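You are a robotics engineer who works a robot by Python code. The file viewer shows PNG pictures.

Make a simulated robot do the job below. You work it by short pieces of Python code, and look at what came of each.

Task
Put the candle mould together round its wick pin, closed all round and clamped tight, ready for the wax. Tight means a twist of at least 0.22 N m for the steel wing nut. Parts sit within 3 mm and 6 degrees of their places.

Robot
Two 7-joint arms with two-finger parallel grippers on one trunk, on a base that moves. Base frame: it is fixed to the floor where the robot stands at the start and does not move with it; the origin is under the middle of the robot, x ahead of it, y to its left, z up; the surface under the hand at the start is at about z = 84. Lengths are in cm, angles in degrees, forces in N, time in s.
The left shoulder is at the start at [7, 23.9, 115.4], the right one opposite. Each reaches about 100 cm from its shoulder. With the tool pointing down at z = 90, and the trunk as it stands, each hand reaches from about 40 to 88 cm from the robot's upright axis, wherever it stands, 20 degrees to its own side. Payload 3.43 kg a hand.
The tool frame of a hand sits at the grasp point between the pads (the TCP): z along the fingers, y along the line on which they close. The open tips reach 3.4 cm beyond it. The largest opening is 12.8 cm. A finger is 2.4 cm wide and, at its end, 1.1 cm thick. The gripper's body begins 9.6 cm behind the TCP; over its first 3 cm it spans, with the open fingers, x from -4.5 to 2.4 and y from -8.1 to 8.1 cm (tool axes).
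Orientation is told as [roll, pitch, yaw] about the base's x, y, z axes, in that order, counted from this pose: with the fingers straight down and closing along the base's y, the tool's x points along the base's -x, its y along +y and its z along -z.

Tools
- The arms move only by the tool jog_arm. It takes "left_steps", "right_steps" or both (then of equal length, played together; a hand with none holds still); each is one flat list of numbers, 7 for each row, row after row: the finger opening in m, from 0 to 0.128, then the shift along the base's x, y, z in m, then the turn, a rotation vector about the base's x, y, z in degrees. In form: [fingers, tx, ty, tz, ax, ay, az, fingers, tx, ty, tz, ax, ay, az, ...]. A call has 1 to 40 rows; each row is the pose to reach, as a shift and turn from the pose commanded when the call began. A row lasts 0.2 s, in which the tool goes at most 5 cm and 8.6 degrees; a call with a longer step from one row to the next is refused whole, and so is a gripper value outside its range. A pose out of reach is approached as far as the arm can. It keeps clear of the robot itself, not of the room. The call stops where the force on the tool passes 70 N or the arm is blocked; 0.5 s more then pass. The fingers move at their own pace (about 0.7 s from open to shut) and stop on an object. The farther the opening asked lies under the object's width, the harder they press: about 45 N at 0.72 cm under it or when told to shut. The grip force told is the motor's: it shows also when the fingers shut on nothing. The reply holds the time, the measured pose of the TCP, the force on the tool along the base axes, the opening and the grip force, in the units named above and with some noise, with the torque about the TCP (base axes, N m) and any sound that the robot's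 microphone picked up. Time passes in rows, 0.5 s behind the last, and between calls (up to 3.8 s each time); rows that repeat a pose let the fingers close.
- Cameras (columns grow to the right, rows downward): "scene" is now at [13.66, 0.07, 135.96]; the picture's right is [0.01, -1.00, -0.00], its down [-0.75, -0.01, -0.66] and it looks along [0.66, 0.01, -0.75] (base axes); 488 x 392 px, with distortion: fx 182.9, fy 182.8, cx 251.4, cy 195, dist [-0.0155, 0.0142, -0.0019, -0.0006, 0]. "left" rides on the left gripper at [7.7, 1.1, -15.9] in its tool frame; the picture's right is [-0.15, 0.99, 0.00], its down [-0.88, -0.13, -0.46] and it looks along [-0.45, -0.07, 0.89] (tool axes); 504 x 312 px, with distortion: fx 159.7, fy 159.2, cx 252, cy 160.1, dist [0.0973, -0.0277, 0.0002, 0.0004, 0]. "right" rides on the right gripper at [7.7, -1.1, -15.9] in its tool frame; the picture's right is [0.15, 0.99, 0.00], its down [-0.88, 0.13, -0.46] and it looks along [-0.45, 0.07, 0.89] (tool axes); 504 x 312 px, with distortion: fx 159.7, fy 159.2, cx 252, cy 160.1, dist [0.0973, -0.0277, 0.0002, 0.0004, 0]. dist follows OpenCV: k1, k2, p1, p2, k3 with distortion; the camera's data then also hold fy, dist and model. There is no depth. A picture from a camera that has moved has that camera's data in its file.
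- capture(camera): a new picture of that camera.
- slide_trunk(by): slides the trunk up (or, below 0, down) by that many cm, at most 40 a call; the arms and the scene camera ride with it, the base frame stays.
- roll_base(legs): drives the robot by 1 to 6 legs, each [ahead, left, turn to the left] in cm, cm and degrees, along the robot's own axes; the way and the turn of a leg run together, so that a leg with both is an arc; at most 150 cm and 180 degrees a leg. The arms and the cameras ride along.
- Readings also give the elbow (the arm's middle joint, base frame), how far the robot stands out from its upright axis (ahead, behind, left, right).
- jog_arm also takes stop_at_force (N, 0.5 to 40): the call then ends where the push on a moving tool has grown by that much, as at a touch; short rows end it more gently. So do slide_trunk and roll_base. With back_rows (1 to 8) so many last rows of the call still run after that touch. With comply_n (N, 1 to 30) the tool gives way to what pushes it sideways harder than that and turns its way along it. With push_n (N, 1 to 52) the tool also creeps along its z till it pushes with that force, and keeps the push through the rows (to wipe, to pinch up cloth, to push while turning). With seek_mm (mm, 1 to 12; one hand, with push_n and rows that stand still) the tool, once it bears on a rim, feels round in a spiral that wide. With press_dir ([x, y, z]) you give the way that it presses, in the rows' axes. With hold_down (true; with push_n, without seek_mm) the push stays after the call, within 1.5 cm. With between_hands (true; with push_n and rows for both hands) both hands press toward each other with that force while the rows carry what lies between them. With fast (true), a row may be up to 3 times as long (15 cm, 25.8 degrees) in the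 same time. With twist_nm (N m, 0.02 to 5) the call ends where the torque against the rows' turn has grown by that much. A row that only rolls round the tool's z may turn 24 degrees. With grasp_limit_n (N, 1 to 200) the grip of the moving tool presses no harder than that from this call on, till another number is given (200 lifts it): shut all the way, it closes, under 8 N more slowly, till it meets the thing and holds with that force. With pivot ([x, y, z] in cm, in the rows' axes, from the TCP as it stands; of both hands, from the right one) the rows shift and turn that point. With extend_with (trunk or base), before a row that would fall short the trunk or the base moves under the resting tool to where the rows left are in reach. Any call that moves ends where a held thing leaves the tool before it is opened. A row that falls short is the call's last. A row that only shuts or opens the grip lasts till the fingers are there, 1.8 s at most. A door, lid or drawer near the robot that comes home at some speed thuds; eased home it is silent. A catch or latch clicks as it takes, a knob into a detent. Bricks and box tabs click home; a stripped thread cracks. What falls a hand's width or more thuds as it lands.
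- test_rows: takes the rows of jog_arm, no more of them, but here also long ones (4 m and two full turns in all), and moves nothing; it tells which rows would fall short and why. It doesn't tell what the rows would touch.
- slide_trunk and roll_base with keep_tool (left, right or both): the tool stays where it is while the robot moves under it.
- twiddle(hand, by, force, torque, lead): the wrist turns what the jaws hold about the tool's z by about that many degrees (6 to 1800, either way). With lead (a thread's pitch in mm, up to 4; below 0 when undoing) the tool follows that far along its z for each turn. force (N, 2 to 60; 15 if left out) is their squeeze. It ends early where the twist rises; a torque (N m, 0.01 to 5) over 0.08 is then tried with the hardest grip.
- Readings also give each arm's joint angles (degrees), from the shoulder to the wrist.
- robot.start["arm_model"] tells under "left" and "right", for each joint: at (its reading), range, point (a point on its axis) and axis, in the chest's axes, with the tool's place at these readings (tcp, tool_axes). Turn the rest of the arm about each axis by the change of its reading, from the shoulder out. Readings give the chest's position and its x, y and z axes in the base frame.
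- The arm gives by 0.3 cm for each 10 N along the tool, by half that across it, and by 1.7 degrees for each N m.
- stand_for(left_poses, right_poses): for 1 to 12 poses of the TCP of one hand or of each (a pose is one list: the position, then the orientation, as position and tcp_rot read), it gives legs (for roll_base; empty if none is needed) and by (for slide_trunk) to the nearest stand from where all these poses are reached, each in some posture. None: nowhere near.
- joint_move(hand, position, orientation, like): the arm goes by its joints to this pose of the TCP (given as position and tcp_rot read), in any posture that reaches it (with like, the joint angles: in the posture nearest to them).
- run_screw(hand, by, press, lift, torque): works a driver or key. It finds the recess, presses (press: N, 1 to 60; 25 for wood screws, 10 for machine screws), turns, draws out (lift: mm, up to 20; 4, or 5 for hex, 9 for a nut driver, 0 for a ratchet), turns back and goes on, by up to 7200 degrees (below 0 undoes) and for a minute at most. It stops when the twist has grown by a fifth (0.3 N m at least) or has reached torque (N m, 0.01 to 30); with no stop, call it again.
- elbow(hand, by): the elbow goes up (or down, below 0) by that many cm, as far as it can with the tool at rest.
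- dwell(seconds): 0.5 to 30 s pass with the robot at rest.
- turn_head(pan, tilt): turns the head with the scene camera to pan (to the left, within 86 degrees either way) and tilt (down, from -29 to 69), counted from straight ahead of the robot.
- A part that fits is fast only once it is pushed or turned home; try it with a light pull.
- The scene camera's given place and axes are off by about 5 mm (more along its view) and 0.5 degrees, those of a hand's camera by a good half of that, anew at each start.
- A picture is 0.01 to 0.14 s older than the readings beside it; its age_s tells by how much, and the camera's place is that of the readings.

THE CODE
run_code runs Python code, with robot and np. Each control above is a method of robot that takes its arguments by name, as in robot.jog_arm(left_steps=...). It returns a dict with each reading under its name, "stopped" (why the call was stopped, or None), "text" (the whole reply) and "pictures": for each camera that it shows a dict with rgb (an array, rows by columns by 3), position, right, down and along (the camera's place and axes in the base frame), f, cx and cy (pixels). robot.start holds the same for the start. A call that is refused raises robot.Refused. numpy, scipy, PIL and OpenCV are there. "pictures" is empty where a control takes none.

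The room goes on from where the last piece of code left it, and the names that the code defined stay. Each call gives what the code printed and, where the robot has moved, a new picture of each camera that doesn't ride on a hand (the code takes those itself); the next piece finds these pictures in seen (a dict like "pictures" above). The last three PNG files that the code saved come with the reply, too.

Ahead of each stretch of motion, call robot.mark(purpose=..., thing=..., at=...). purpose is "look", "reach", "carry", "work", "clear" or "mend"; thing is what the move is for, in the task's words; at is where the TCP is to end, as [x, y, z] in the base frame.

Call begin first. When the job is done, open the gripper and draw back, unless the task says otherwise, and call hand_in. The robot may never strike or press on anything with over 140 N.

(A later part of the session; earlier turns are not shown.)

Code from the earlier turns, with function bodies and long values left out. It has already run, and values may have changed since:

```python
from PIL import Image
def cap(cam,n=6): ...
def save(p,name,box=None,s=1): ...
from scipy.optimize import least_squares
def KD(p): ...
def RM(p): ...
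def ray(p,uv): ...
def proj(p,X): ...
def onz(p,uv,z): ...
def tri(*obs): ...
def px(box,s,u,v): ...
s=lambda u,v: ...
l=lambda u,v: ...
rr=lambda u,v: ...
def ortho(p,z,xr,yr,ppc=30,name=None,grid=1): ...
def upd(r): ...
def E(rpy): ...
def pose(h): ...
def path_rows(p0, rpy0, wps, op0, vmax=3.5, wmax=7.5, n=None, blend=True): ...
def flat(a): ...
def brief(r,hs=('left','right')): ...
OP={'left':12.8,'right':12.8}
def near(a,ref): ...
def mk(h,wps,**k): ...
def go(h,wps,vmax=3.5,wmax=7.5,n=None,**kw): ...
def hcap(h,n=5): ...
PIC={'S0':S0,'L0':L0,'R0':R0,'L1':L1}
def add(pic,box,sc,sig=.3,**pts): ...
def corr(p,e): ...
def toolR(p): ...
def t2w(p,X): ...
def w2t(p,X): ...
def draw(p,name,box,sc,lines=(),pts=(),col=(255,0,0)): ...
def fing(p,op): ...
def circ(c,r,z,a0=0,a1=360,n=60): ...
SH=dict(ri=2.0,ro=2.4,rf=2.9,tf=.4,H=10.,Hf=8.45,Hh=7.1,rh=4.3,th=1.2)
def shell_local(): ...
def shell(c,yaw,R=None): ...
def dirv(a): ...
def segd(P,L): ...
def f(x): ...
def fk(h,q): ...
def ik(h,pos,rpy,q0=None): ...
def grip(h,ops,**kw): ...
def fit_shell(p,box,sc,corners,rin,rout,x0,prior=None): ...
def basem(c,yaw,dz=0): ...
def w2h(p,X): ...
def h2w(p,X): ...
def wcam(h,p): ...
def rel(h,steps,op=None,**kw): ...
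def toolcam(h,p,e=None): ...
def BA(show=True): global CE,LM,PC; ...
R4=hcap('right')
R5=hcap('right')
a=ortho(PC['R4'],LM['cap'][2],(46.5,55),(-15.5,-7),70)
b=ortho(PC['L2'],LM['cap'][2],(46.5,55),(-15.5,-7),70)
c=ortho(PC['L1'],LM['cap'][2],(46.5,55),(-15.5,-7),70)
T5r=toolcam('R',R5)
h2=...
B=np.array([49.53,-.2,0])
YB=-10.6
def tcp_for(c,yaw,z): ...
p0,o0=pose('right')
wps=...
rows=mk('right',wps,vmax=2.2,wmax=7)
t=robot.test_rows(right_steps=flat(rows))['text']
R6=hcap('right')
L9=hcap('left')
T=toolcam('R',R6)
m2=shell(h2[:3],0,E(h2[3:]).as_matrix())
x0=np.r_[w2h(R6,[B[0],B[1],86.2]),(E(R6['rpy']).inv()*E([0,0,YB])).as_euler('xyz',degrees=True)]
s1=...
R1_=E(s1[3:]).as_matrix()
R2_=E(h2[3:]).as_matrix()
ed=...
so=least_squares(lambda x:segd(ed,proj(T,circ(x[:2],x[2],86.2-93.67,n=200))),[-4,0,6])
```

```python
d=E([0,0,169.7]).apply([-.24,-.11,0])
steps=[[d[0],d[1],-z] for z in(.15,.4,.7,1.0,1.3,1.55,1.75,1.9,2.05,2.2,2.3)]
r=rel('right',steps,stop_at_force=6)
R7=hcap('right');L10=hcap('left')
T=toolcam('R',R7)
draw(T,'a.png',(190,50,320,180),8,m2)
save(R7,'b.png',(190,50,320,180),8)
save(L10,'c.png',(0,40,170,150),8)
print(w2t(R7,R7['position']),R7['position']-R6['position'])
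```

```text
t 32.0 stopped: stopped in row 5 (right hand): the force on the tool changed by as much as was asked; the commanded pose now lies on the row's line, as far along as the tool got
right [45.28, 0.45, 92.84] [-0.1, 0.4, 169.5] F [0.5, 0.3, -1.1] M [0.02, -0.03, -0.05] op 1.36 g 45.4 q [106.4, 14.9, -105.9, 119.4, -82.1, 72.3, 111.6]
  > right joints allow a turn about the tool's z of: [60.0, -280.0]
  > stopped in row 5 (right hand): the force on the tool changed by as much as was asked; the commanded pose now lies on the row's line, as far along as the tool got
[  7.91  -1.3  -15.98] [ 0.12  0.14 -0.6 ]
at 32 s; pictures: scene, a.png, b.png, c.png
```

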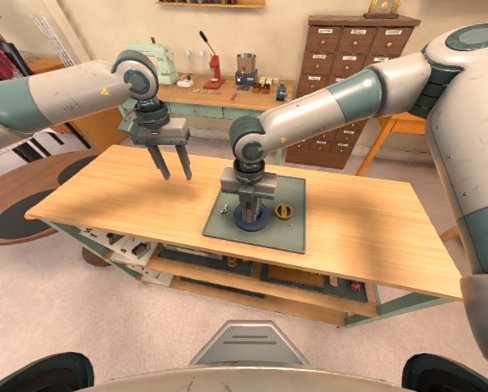

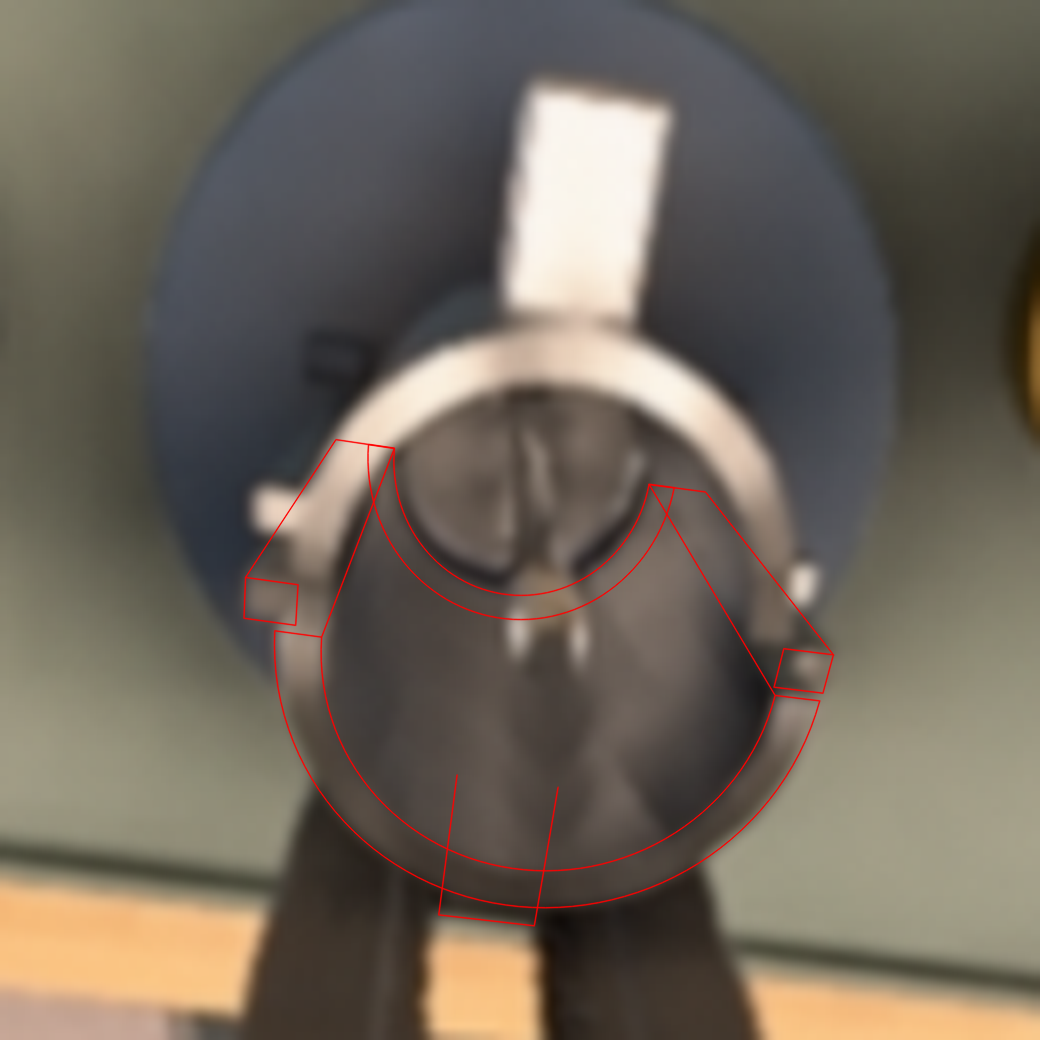

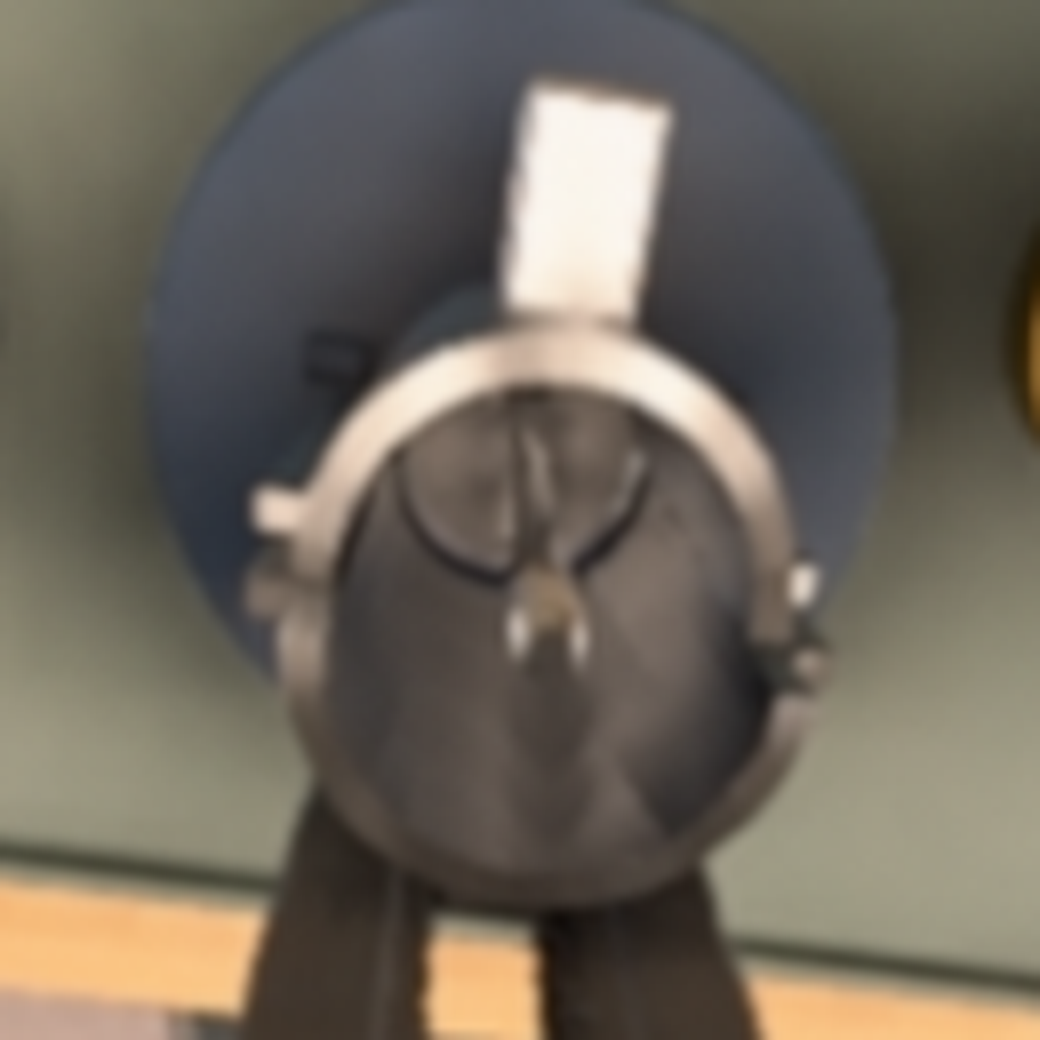

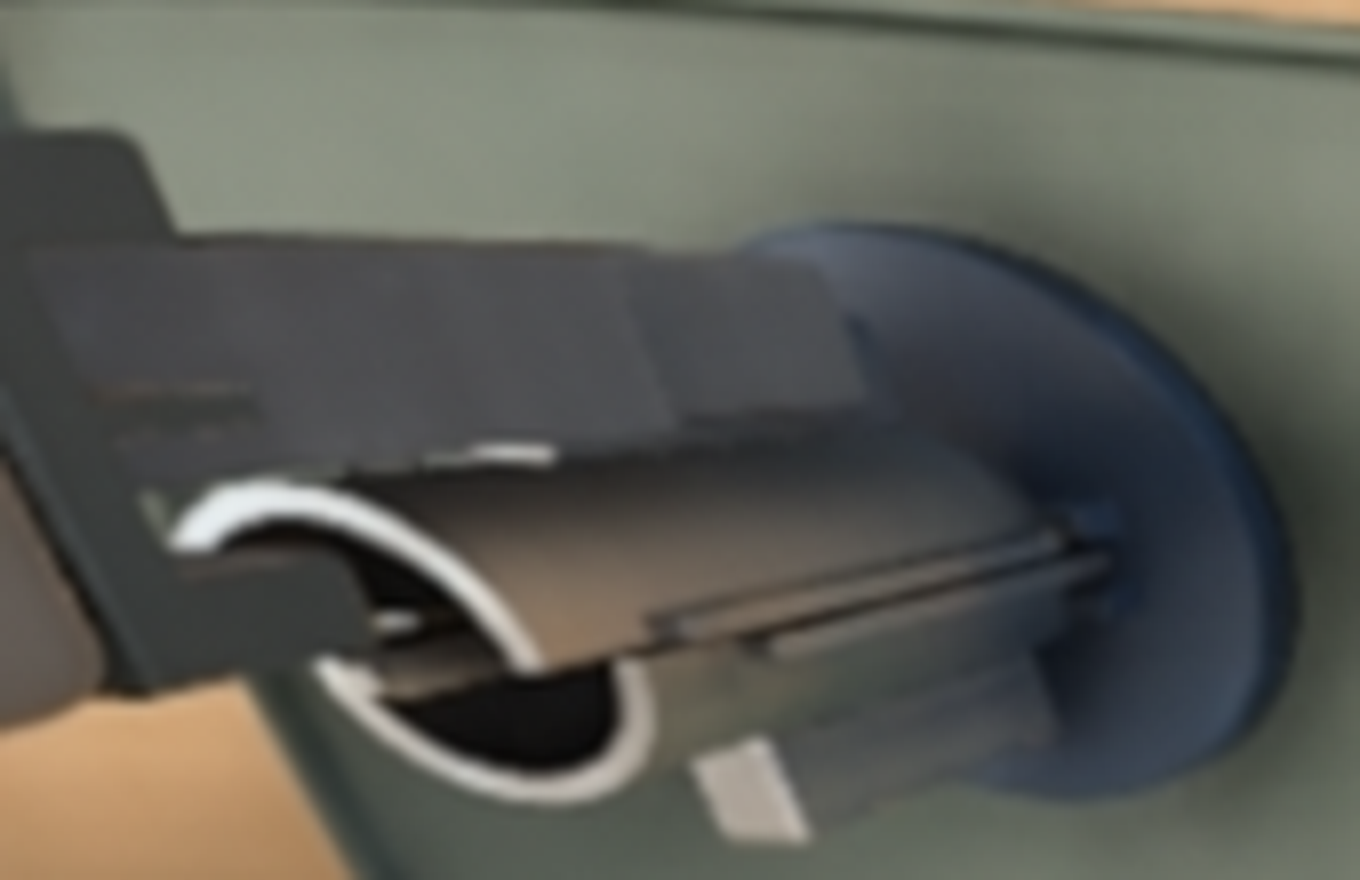

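```python
x0=np.r_[w2h(R7,[B[0],B[1],86.15]),(E(R7['rpy']).inv()*E([0,0,YB])).as_euler('xyz',degrees=True)];print(x0)
s1=fit_shell(T,(190,50),8,{'f+':(279,510),'f-':(793,583),'t+':(312,580),'t-':(772,642)},
 [(337,555),(370,470),(440,410),(540,385),(630,403),(705,460),(748,545)],[(293,545),(325,455),(410,370),(540,330),(660,358),(745,428),(792,530)],x0,prior=np.array([.3,.3,.1,.3,.3,1]))
R1_=E(s1[3:]).as_matrix()
print('s1 bottom',s1[:3],'top',s1[:3]+R1_@[0,0,10]);print('s2 bottom',h2[:3],'top',h2[:3]+R2_@[0,0,10])
ed=np.array([px((190,50),8,*a) for a in[(145,370),(178,525),(240,632),(195,175),(285,60),(728,55),(830,170),(897,350),(862,540)]])
so=least_squares(lambda x:segd(ed,proj(T,circ(x[:2],x[2],s1[2],n=200))),[-4,0,6]);print('disc',so.x,so.fun)
```

```text
[ -4.25  -0.12  -6.72  -0.1    0.4  179.9 ]
[ -4.1   -0.02  -6.75  -0.09  -0.03 180.09] rms 0.32212361282617646 sd [0.05 0.04 0.04 0.26 0.27 0.27]
s1 bottom [-4.1  -0.02 -6.75] top [-4.09 -0.04  3.25]
s2 bottom [-3.95 -0.01 -5.59] top [-3.93  0.03  4.41]
disc [-4.18 -0.08  5.92] [ 0.32 -0.61 -0.89  0.52  0.78 -1.03 -0.85  1.04  0.78]
at 32 s; pictures: none, as the robot has not moved
```

```python
d=E([0,0,169.5]).apply([-.19,-.03,0])
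steps=[[d[0],d[1],-z] for z in(0,.2,.45,.7,.9,1.05,1.2,1.35,1.5,1.6)]
r=rel('right',steps,stop_at_force=7)
R8=hcap('right');L11=hcap('left')
T=toolcam('R',R8)
draw(T,'a.png',(190,50,320,180),8,m2+shell(h2[:3],0,R2_@E([0,0,180]).as_matrix()))
save(R8,'b.png',(190,50,320,180),8)
save(L11,'c.png',(0,40,170,150),8)
print(w2t(R8,R8['position']),R8['position']-R7['position'])
```

```text
t 34.3 stopped: None
right [45.64, 0.57, 91.74] [0.1, 0.2, 169.5] F [2.2, -2.9, 4.4] M [-0.08, -0.11, 0.03] op 1.35 g 44.7 q [105.2, 14.4, -106.8, 118.9, -83.4, 72.0, 112.0]
  > right joints allow a turn about the tool's z of: [60.0, -280.0]
[  7.53  -1.09 -15.95] [ 0.01  0.03 -1.17]
at 34 s; pictures: scene, a.png, b.png, c.png
```

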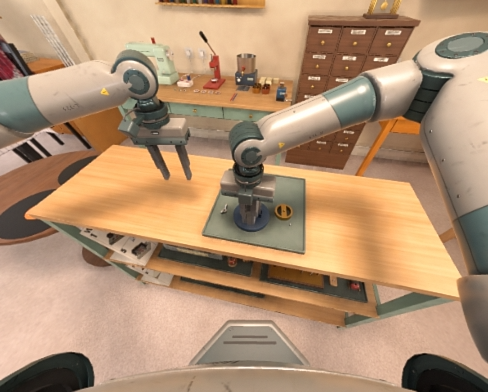

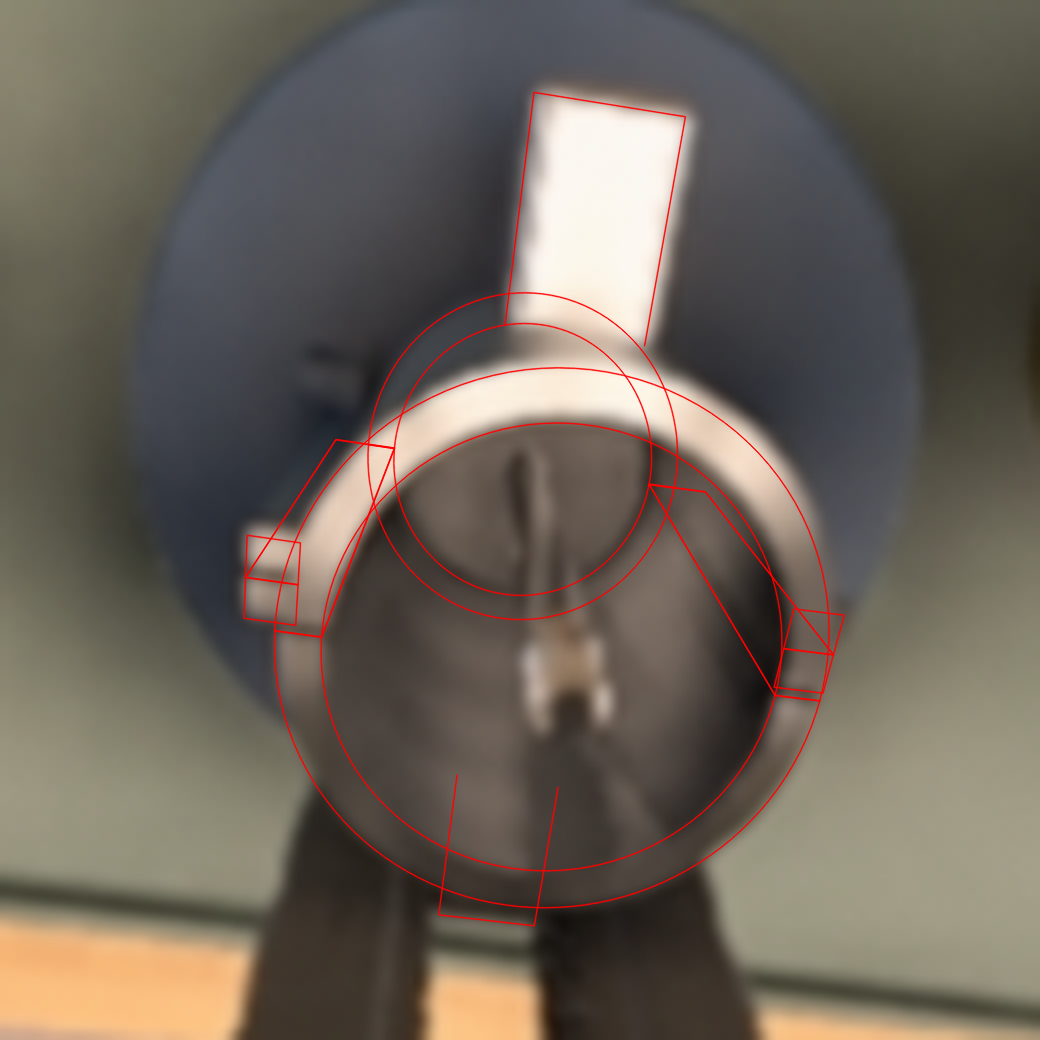

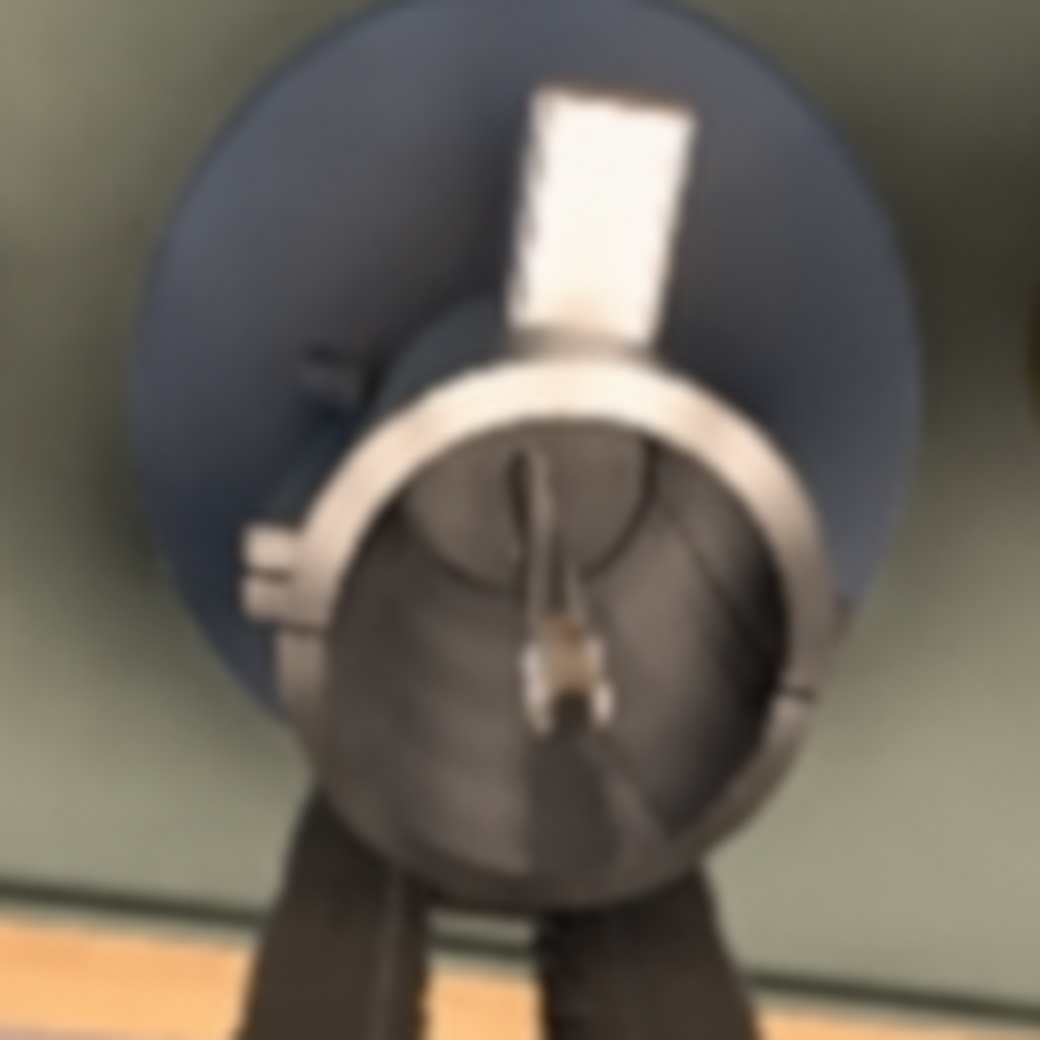

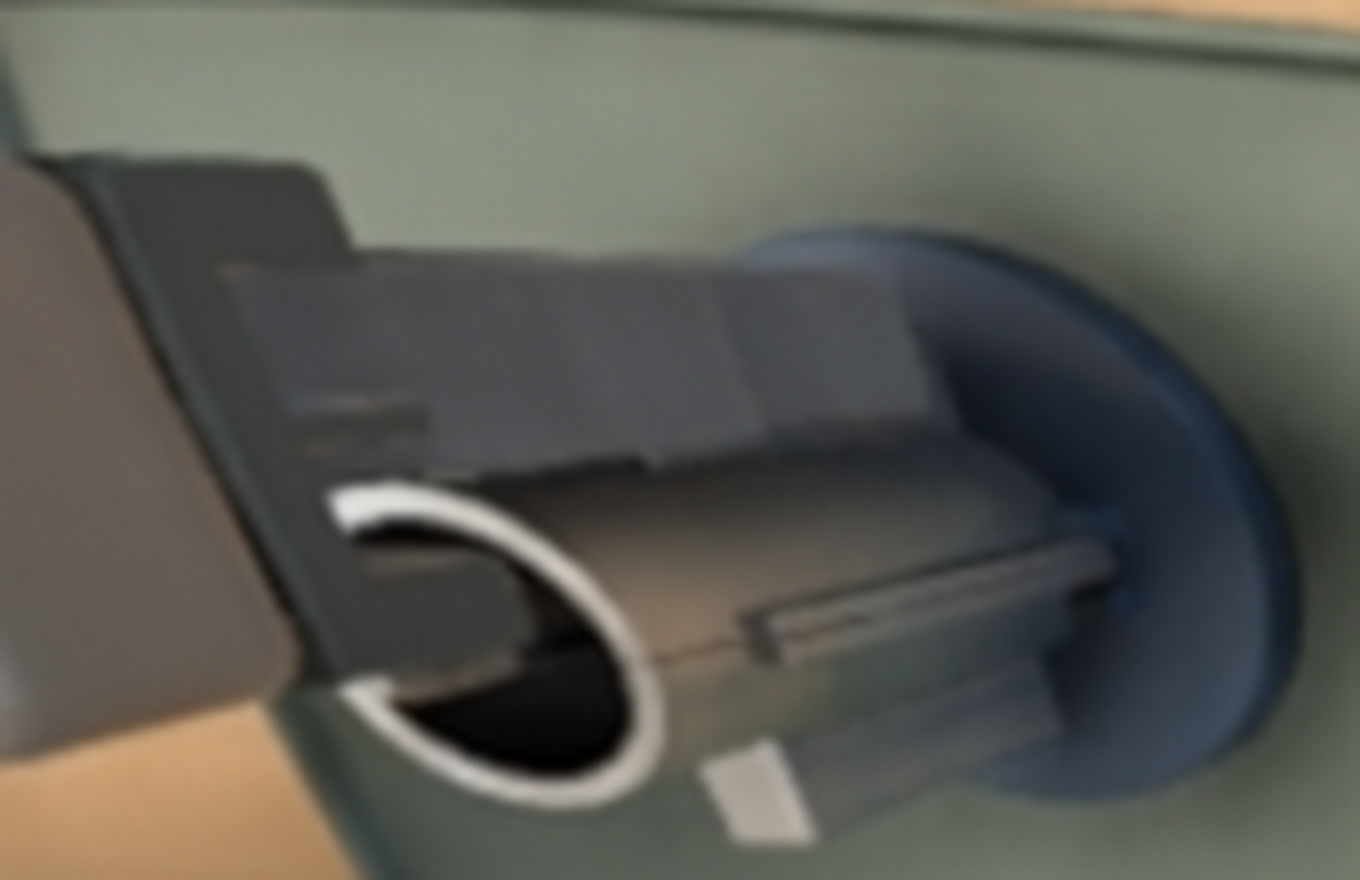

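```python
robot.mark(purpose='clear',thing='second half of the mould',at=[44.5,.8,98.3])
r=rel('right',[[0,0,0],[0,0,0.1],[-.3,.05,.8],[-.8,.15,2.7],[-1.1,.2,5.2],[-1.2,.1,7]],op=3.6)
R9=hcap('right');save(R9,'b.png',(190,40,320,170),8)
gc=np.array([50.73,-11.13,88.4])
wps=[([44.2,-6,98.3],[0,0,-170],6),([49,-10.9,95.5],[0,0,-138],7.5),(gc+[0,0,4],[0,0,-130],7.5),(gc,[0,0,-130],7.5)]
rows=mk('right',wps,vmax=1.8)
t=robot.test_rows(right_steps=flat(rows))['text'];print(len(rows),t);assert t.startswith('every')
robot.mark(purpose='reach',thing='cap of the mould',at=list(gc))
r=go('right',wps,vmax=1.8)
R10=hcap('right');L12=hcap('left')
def capm(c,yaw=0,R=None):
    R=E([0,0,yaw]).as_matrix() if R is None else R
    L=[circ((0,0),2.9,0),circ((0,0),2.42,0),circ((0,0),.37,0),circ((0,0),2.9,-1.6),np.array([[-2.3,.8,0],[2.3,.8,0]]),np.array([[-2.3,-.8,0],[2.3,-.8,0]])]
    return [l_@R.T+np.array(c) for l_ in L]
draw(wcam('R',R10),'a.png',(190,80,320,180),9,capm(LM['cap'],-3))
save(L12,'c.png',(0,40,170,150),8)
```

```text
t 37.1 stopped: None
right [44.13, 0.83, 98.54] [0.2, 0.1, 169.4] F [-0.2, 0.1, -0.7] M [0.0, 0.0, -0.02] op 3.64 g 0.0 q [110.7, 15.1, -101.0, 119.8, -75.2, 76.0, 111.6]
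  > right joints allow a turn about the tool's z of: [110.0, -280.0]
15 every row is in reach
t 41.1 stopped: None
right [50.89, -11.37, 88.21] [-0.3, 0.1, -130.0] F [0.2, -0.8, -0.2] M [-0.02, -0.01, -0.03] op 7.54 g 0.0 q [97.7, 32.0, -105.4, 118.5, -89.6, 76.7, 35.6]
  > right joints allow a turn about the tool's z of: [130.0, -200.0]
at 41 s; pictures: scene, b.png, a.png, c.png
```

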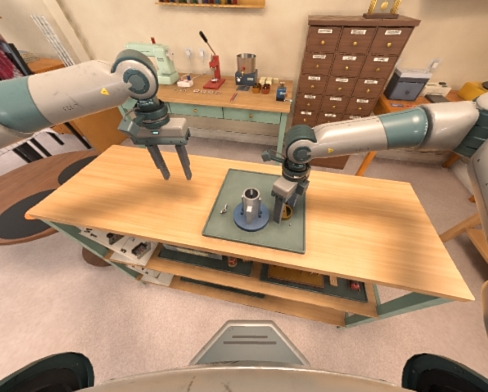

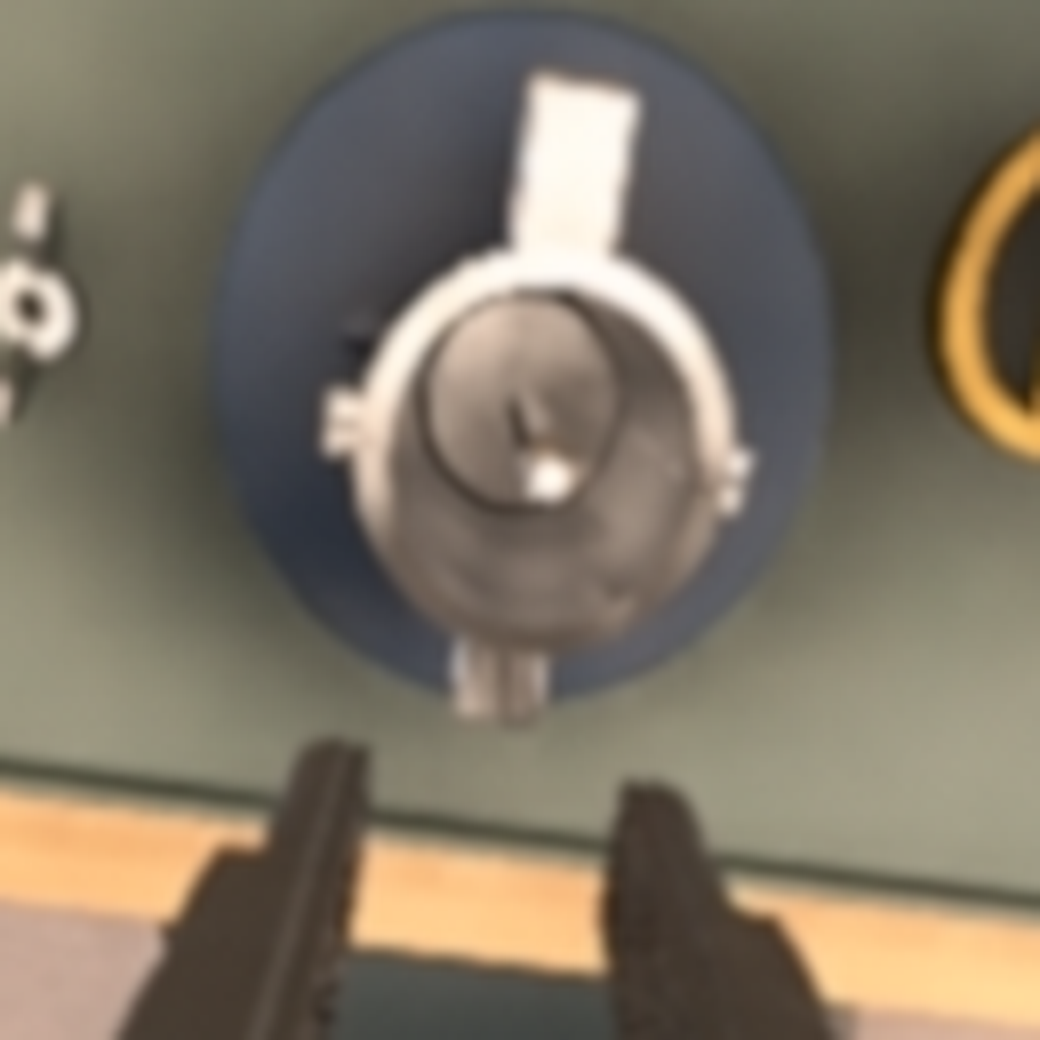

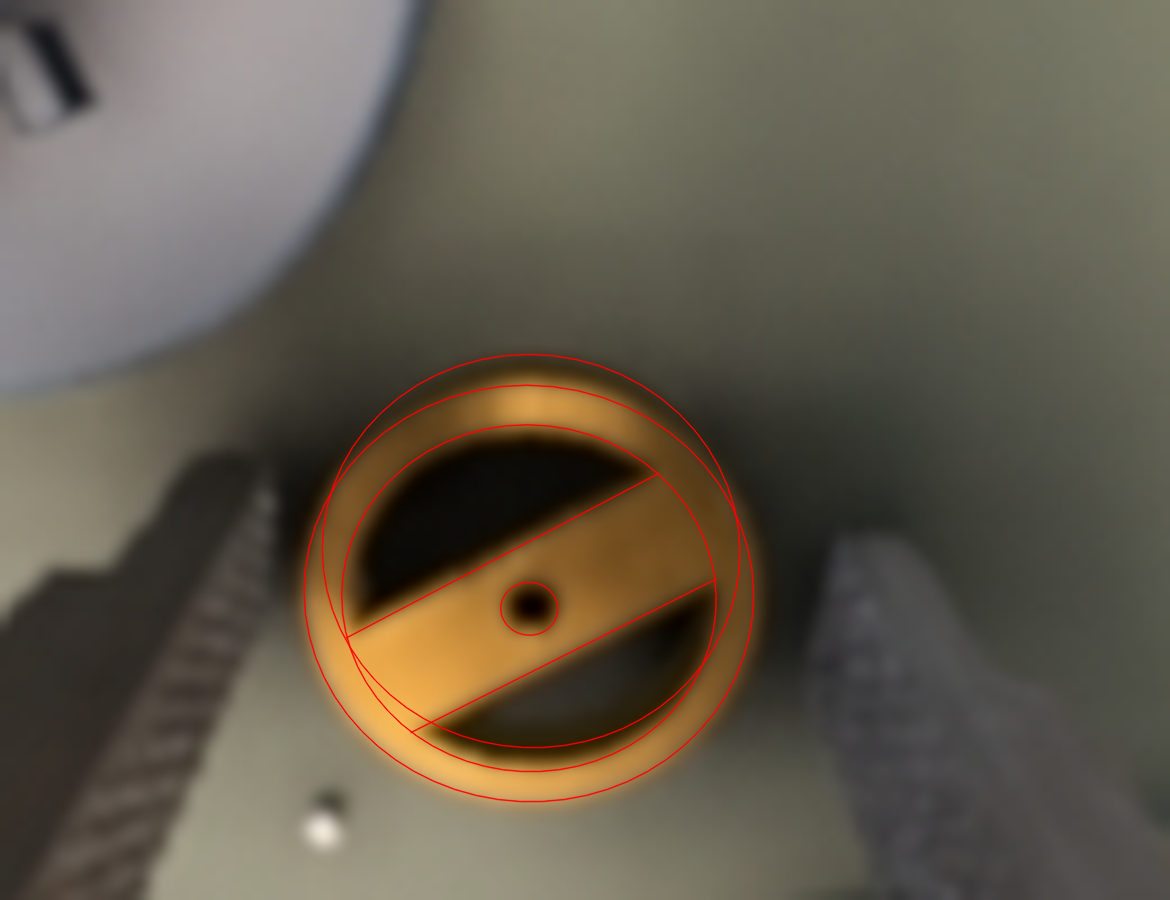

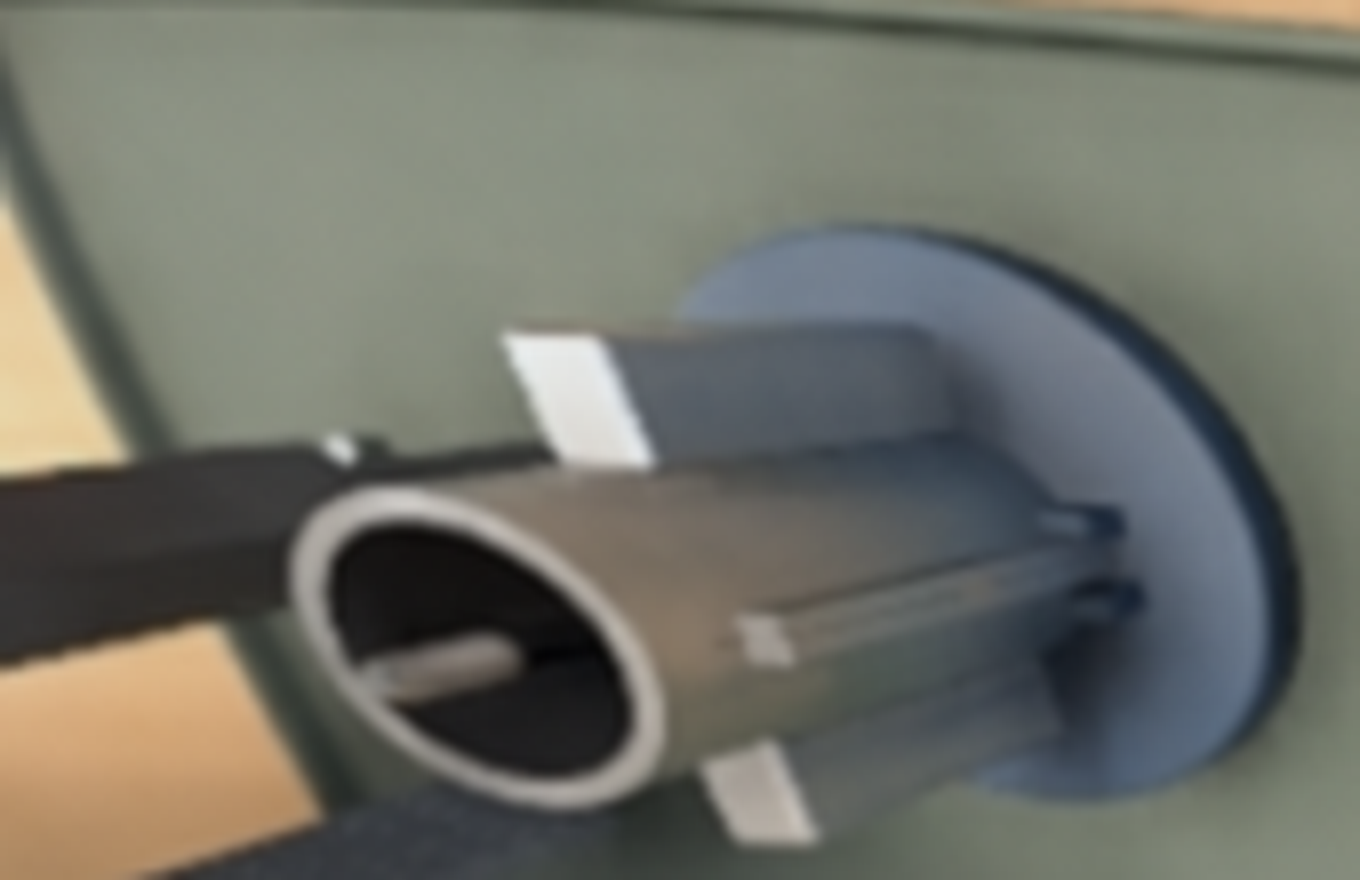

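```python
rows=[[o/100,-.0015,.0015,.0005,0,0,0] for o in(6.6,6.0,0)]
r=upd(robot.jog_arm(right_steps=flat(rows)));OP['right']=0;brief(r,['right'])
R11=hcap('right');T=toolcam('R',R11)
save(R11,'a.png',(210,110,300,180),13)
print(w2h(R11,LM['cap']))
```

```text
t 42.5 stopped: None
right [50.83, -11.07, 88.43] [-0.3, 0.0, -130.0] F [-0.8, -0.8, 3.0] M [0.06, -0.02, 0.03] op 5.65 g 45.3 q [97.7, 31.6, -105.2, 118.5, -89.5, 76.9, 36.0]
  > right joints allow a turn about the tool's z of: [130.0, -200.0]
[ 0.11 -0.03 -2.25]
at 43 s; pictures: scene, a.png
```

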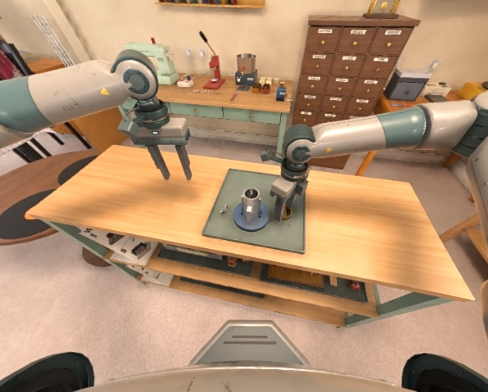

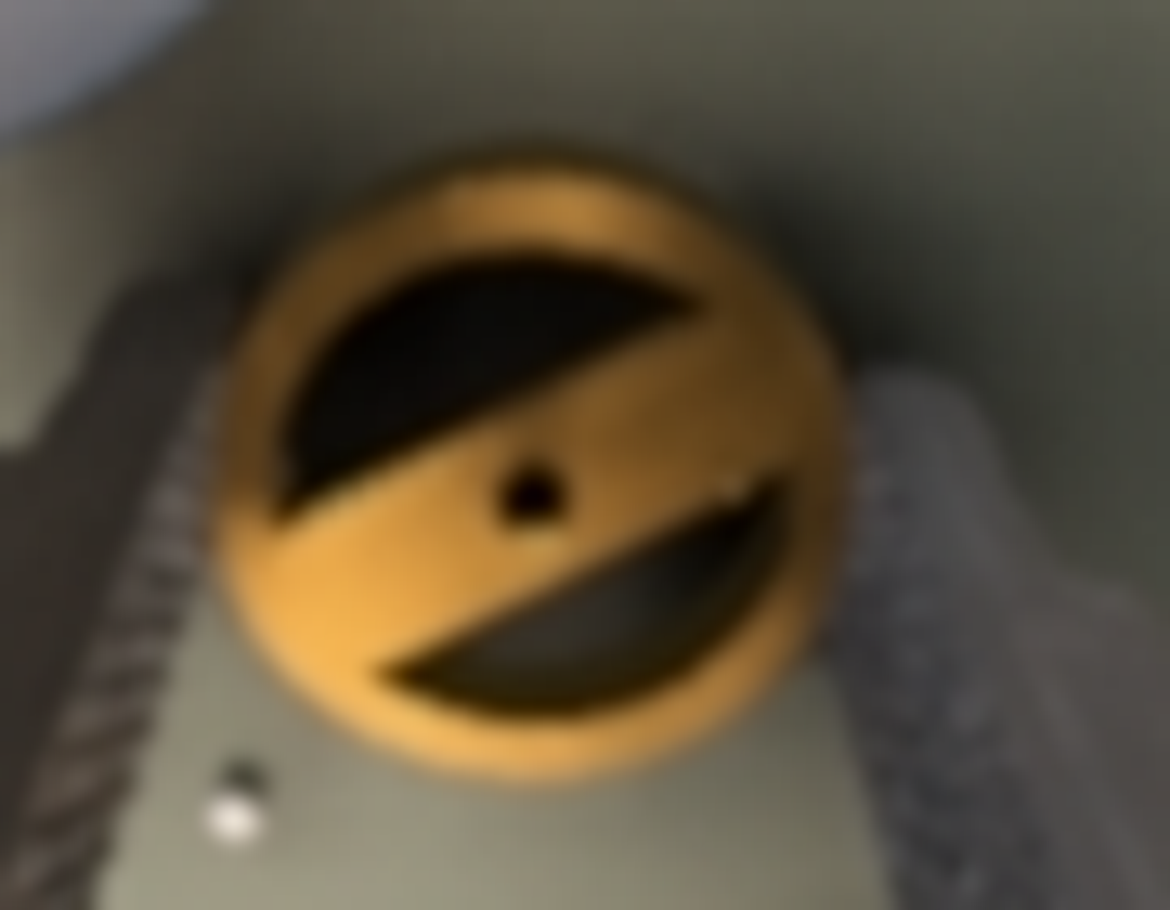

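```python
hc=onz(T,px((210,110),13,534,500),-2.22);print(hc)
p0,o0=pose('right')
yw=-137.6
tg=np.array([49.55,-.2,100.7])-E([0,0,yw]).apply([hc[0],hc[1],0])
wps=[(p0+[0,0,7],[0,0,-132],0),([50.3,-7,102.3],[0,0,-136],0),(tg+[0,-.3,2.3],[0,0,yw],0),(tg,[0,0,yw],0)]
rows=mk('right',wps,vmax=2)
t=robot.test_rows(right_steps=flat(rows))['text'];print(len(rows),t);assert t.startswith('every')
robot.mark(purpose='carry',thing='cap of the mould',at=list(tg-[0,0,1.8]))
r=go('right',wps,vmax=2)
R12=hcap('right');L13=hcap('left');S13=hcap('scene')
mm=shell([B[0],B[1],86.15],YB)+shell([B[0],B[1],86.15],YB+180)+[circ(B,5.93,86.15)]
W=wcam('R',R12)
draw(W,'a.png',(195,60,315,185),9,capm(h2w(R12,hc),YB)+mm,pts=[[B[0],B[1],97.55]])
save(R12,'b.png',(195,60,315,185),9)
draw(corr(L13,CE['L']),'c.png',(0,60,170,170),8,capm(h2w(R12,hc),YB))
print(w2t(R12,R12['position']))
```

```text
[ 0.07  0.02 -2.22]
14 every row is in reach
t 46.5 stopped: None
right [49.56, -0.14, 100.81] [0.2, -0.1, -137.5] F [-0.7, -0.5, -1.0] M [-0.02, 0.0, 0.04] op 5.65 g 45.2 q [108.4, 17.6, -97.6, 111.4, -74.6, 82.2, 49.1]
  > right joints allow a turn about the tool's z of: [160.0, -220.0]
[  7.74  -0.99 -15.95]
at 47 s; pictures: scene, a.png, b.png, c.png
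```

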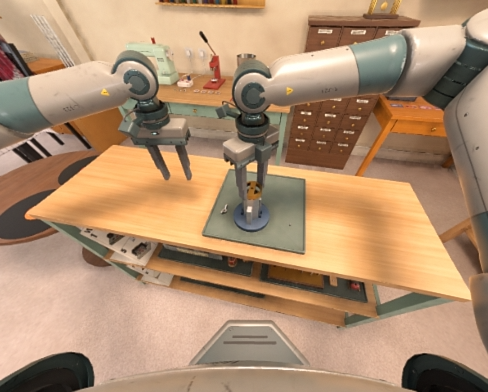

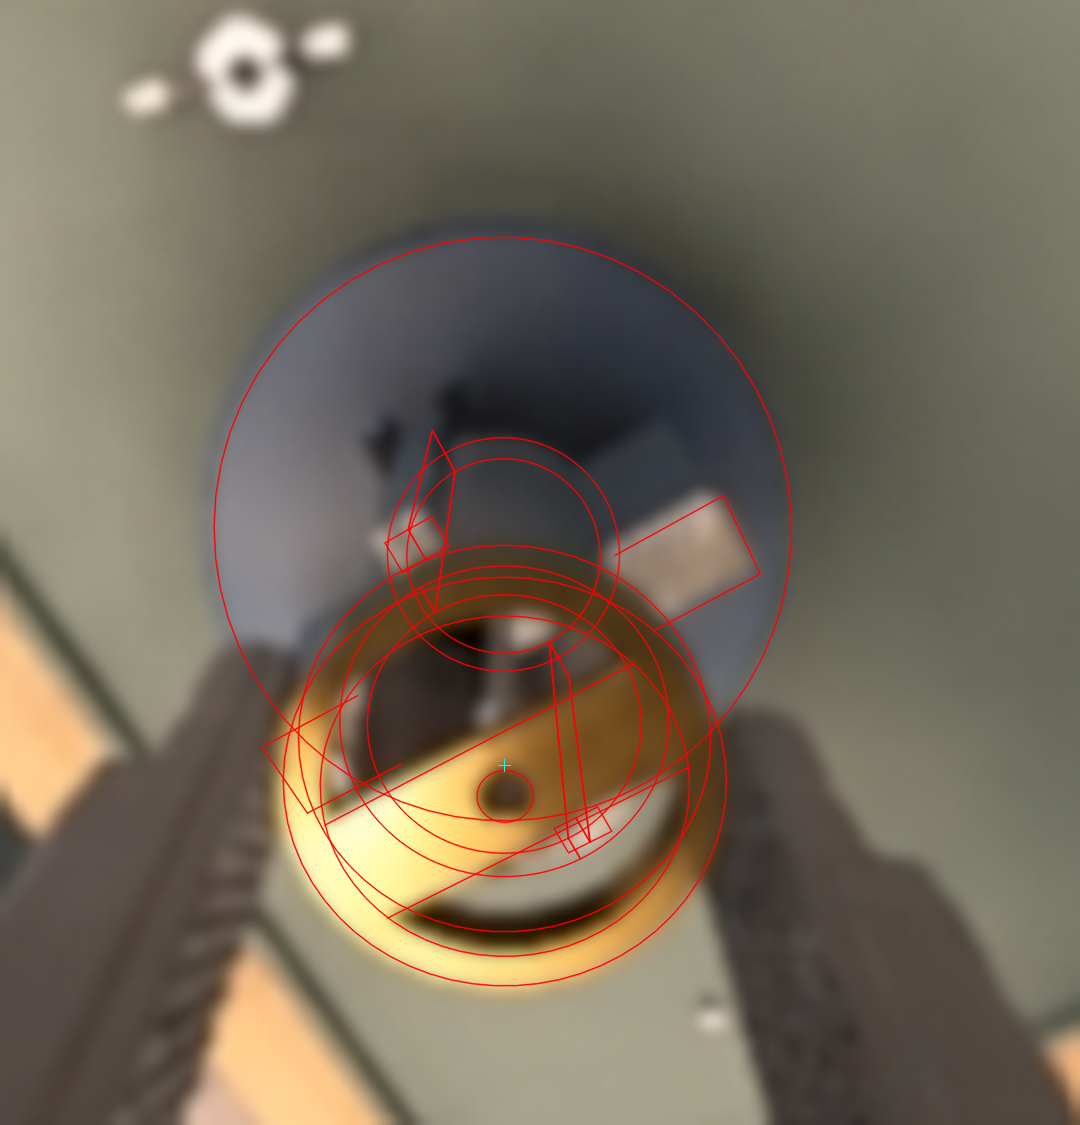

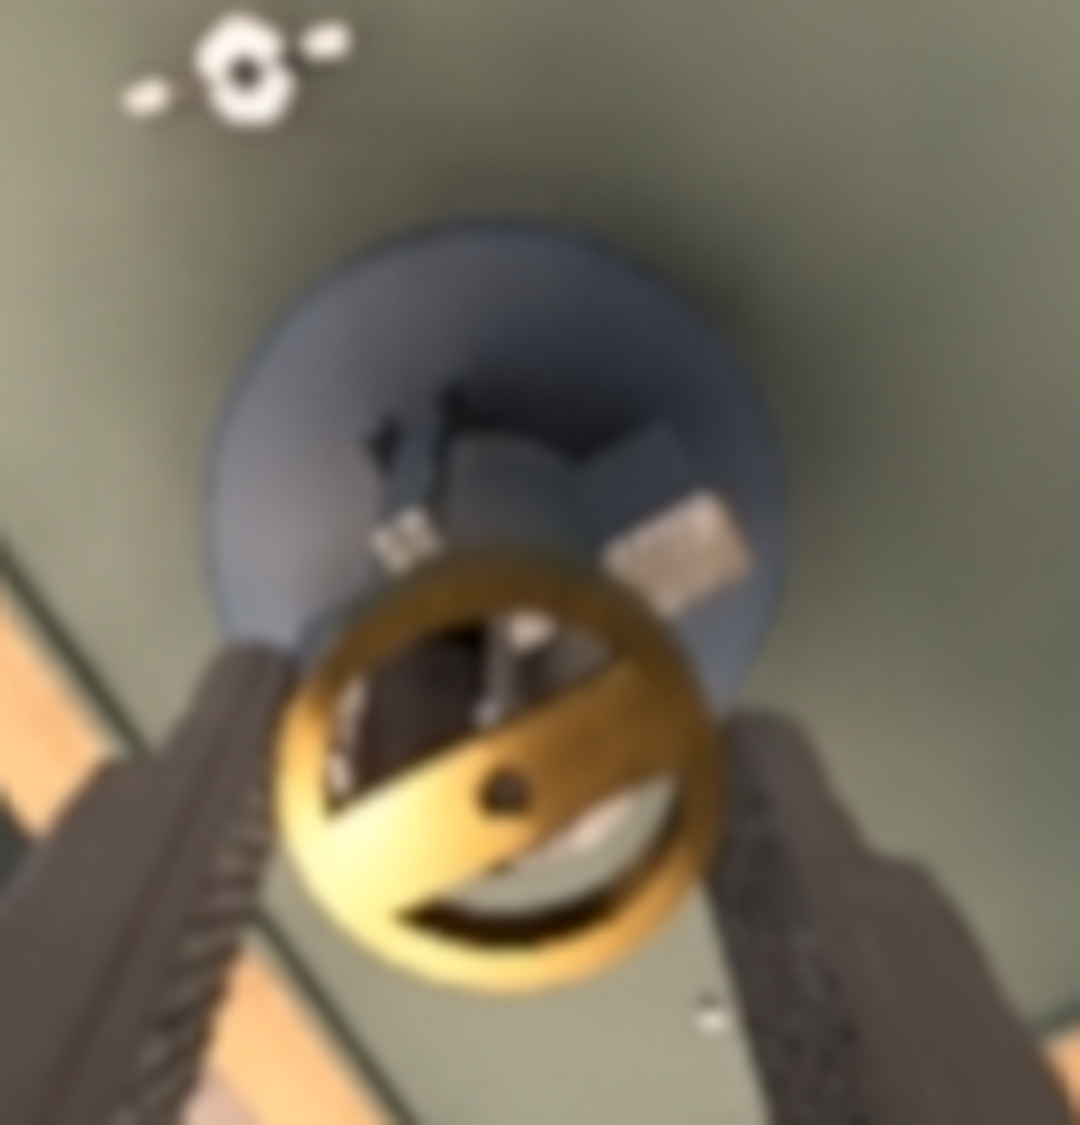

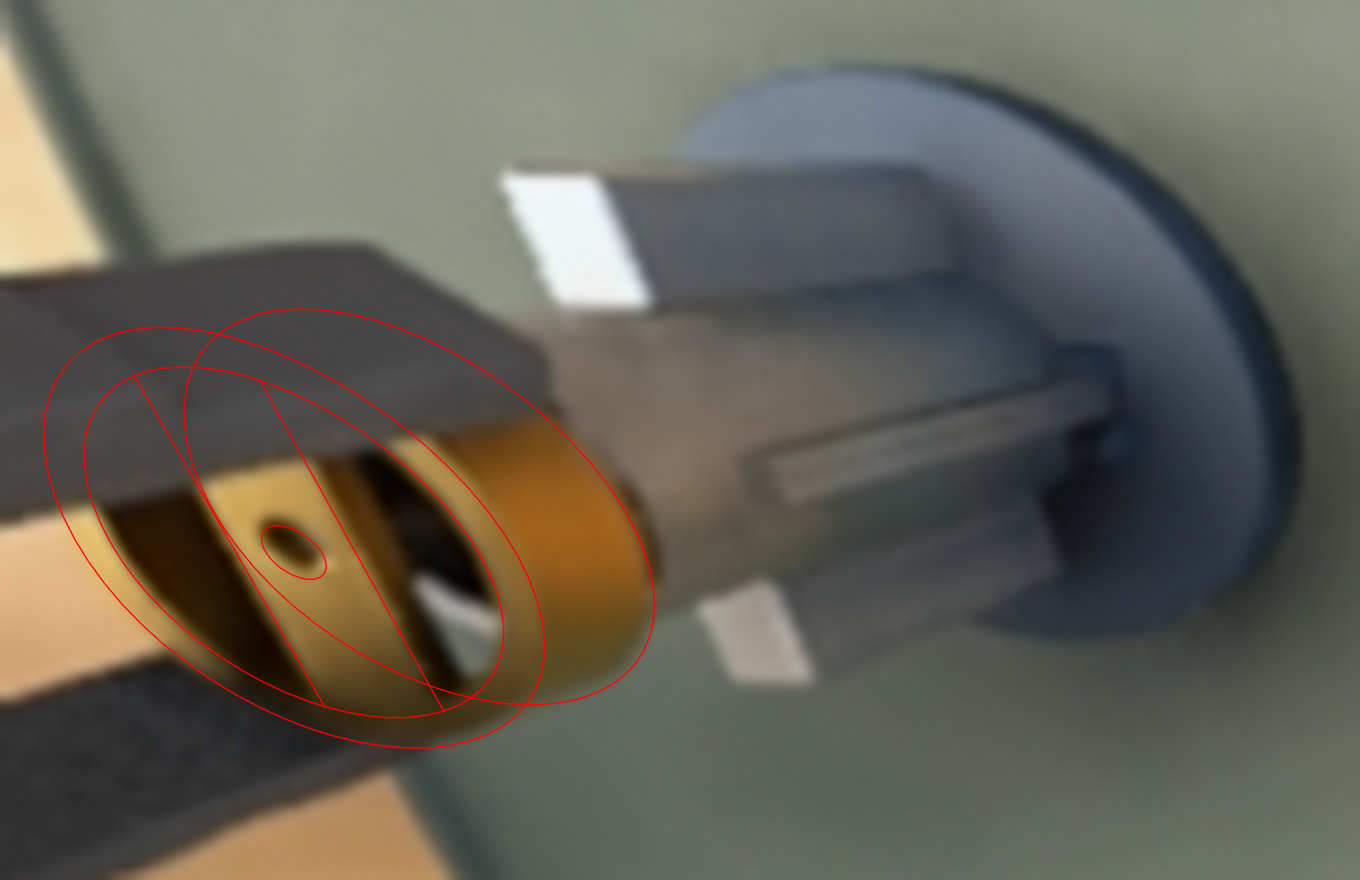

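```python
cw=h2w(R12,hc);print('cap',cw)
f_=onz(W,px((195,60),9,407,541),86.15+8.45)-2.65*dirv(YB+90);print('by flange',f_)
hcn=(onz(W,px((195,60),9,714,487),86.15+6.9)+onz(W,px((195,60),9,753,568),86.15+6.9))/2-4.33*dirv(YB);print('by handle',hcn)
ed=np.array([px((195,60),9,*a) for a in[(205,530),(222,430),(280,325),(380,248),(495,223),(610,248),(715,325),(770,425),(787,530),(768,640)]])
so=least_squares(lambda x:segd(ed,proj(W,circ(x[:2],x[2],86.15,n=200))),[49,0,6]);print('disc',so.x)
WL=corr(L13,CE['L'])
print('left: hole',onz(WL,px((0,60),8,294,548),cw[2]),'pin',onz(corr(L12,CE['L']),px((0,40),8,380,684),97.55))
ed=np.array([px((0,40),8,*a) for a in[(291,570),(320,510),(390,487),(480,512),(570,572),(640,650),(667,725),(635,785),(555,808),(460,780),(380,718),(315,640)]])
so=least_squares(lambda x:segd(ed,proj(corr(L12,CE['L']),circ(x[:2],x[2],96.15,n=200))),[49,0,2.4]);print('rim',so.x)
```

```text
cap [49.52 -0.22 98.59]
by flange [49.45 -0.08 94.6 ]
by handle [49.47 -0.03 93.05]
disc [49.55 -0.02  5.97]
left: hole [49.47 -0.16 98.59] pin [49.44 -0.18 97.55]
rim [49.39 -0.18  2.36]
at 47 s; pictures: none, as the robot has not moved
```

```python
steps=[[-.05,.16,-z] for z in(0.05,.25,.5,.75,1.0,1.25,1.5,1.7,1.9,2.1,2.25,2.4,2.5)]
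r=rel('right',steps,stop_at_force=7)
R13=hcap('right');L14=hcap('left')
W=wcam('R',R13)
draw(W,'a.png',(195,60,315,185),9,capm(h2w(R13,hc),YB)+mm,pts=[[B[0],B[1],97.55]])
save(R13,'b.png',(195,60,315,185),9)
save(L14,'c.png',(0,60,170,170),8)
print(w2t(R13,R13['position']),R13['position']-R12['position'])
```

```text
t 49.4 stopped: stopped in row 12 (right hand): the force on the tool changed by as much as was asked; the commanded pose now lies on the row's line, as far along as the tool got
right [49.58, -0.1, 98.88] [0.2, -0.1, -137.5] F [0.3, 0.1, 0.4] M [0.03, -0.01, 0.03] op 5.65 g 44.9 q [106.8, 17.3, -98.6, 111.9, -76.5, 81.2, 49.9]
  > right joints allow a turn about the tool's z of: [160.0, -220.0]
  > stopped in row 12 (right hand): the force on the tool changed by as much as was asked; the commanded pose now lies on the row's line, as far along as the tool got
[  7.69  -1.08 -16.02] [-0.08  0.07 -1.86]
at 49 s; pictures: scene, a.png, b.png, c.png
```

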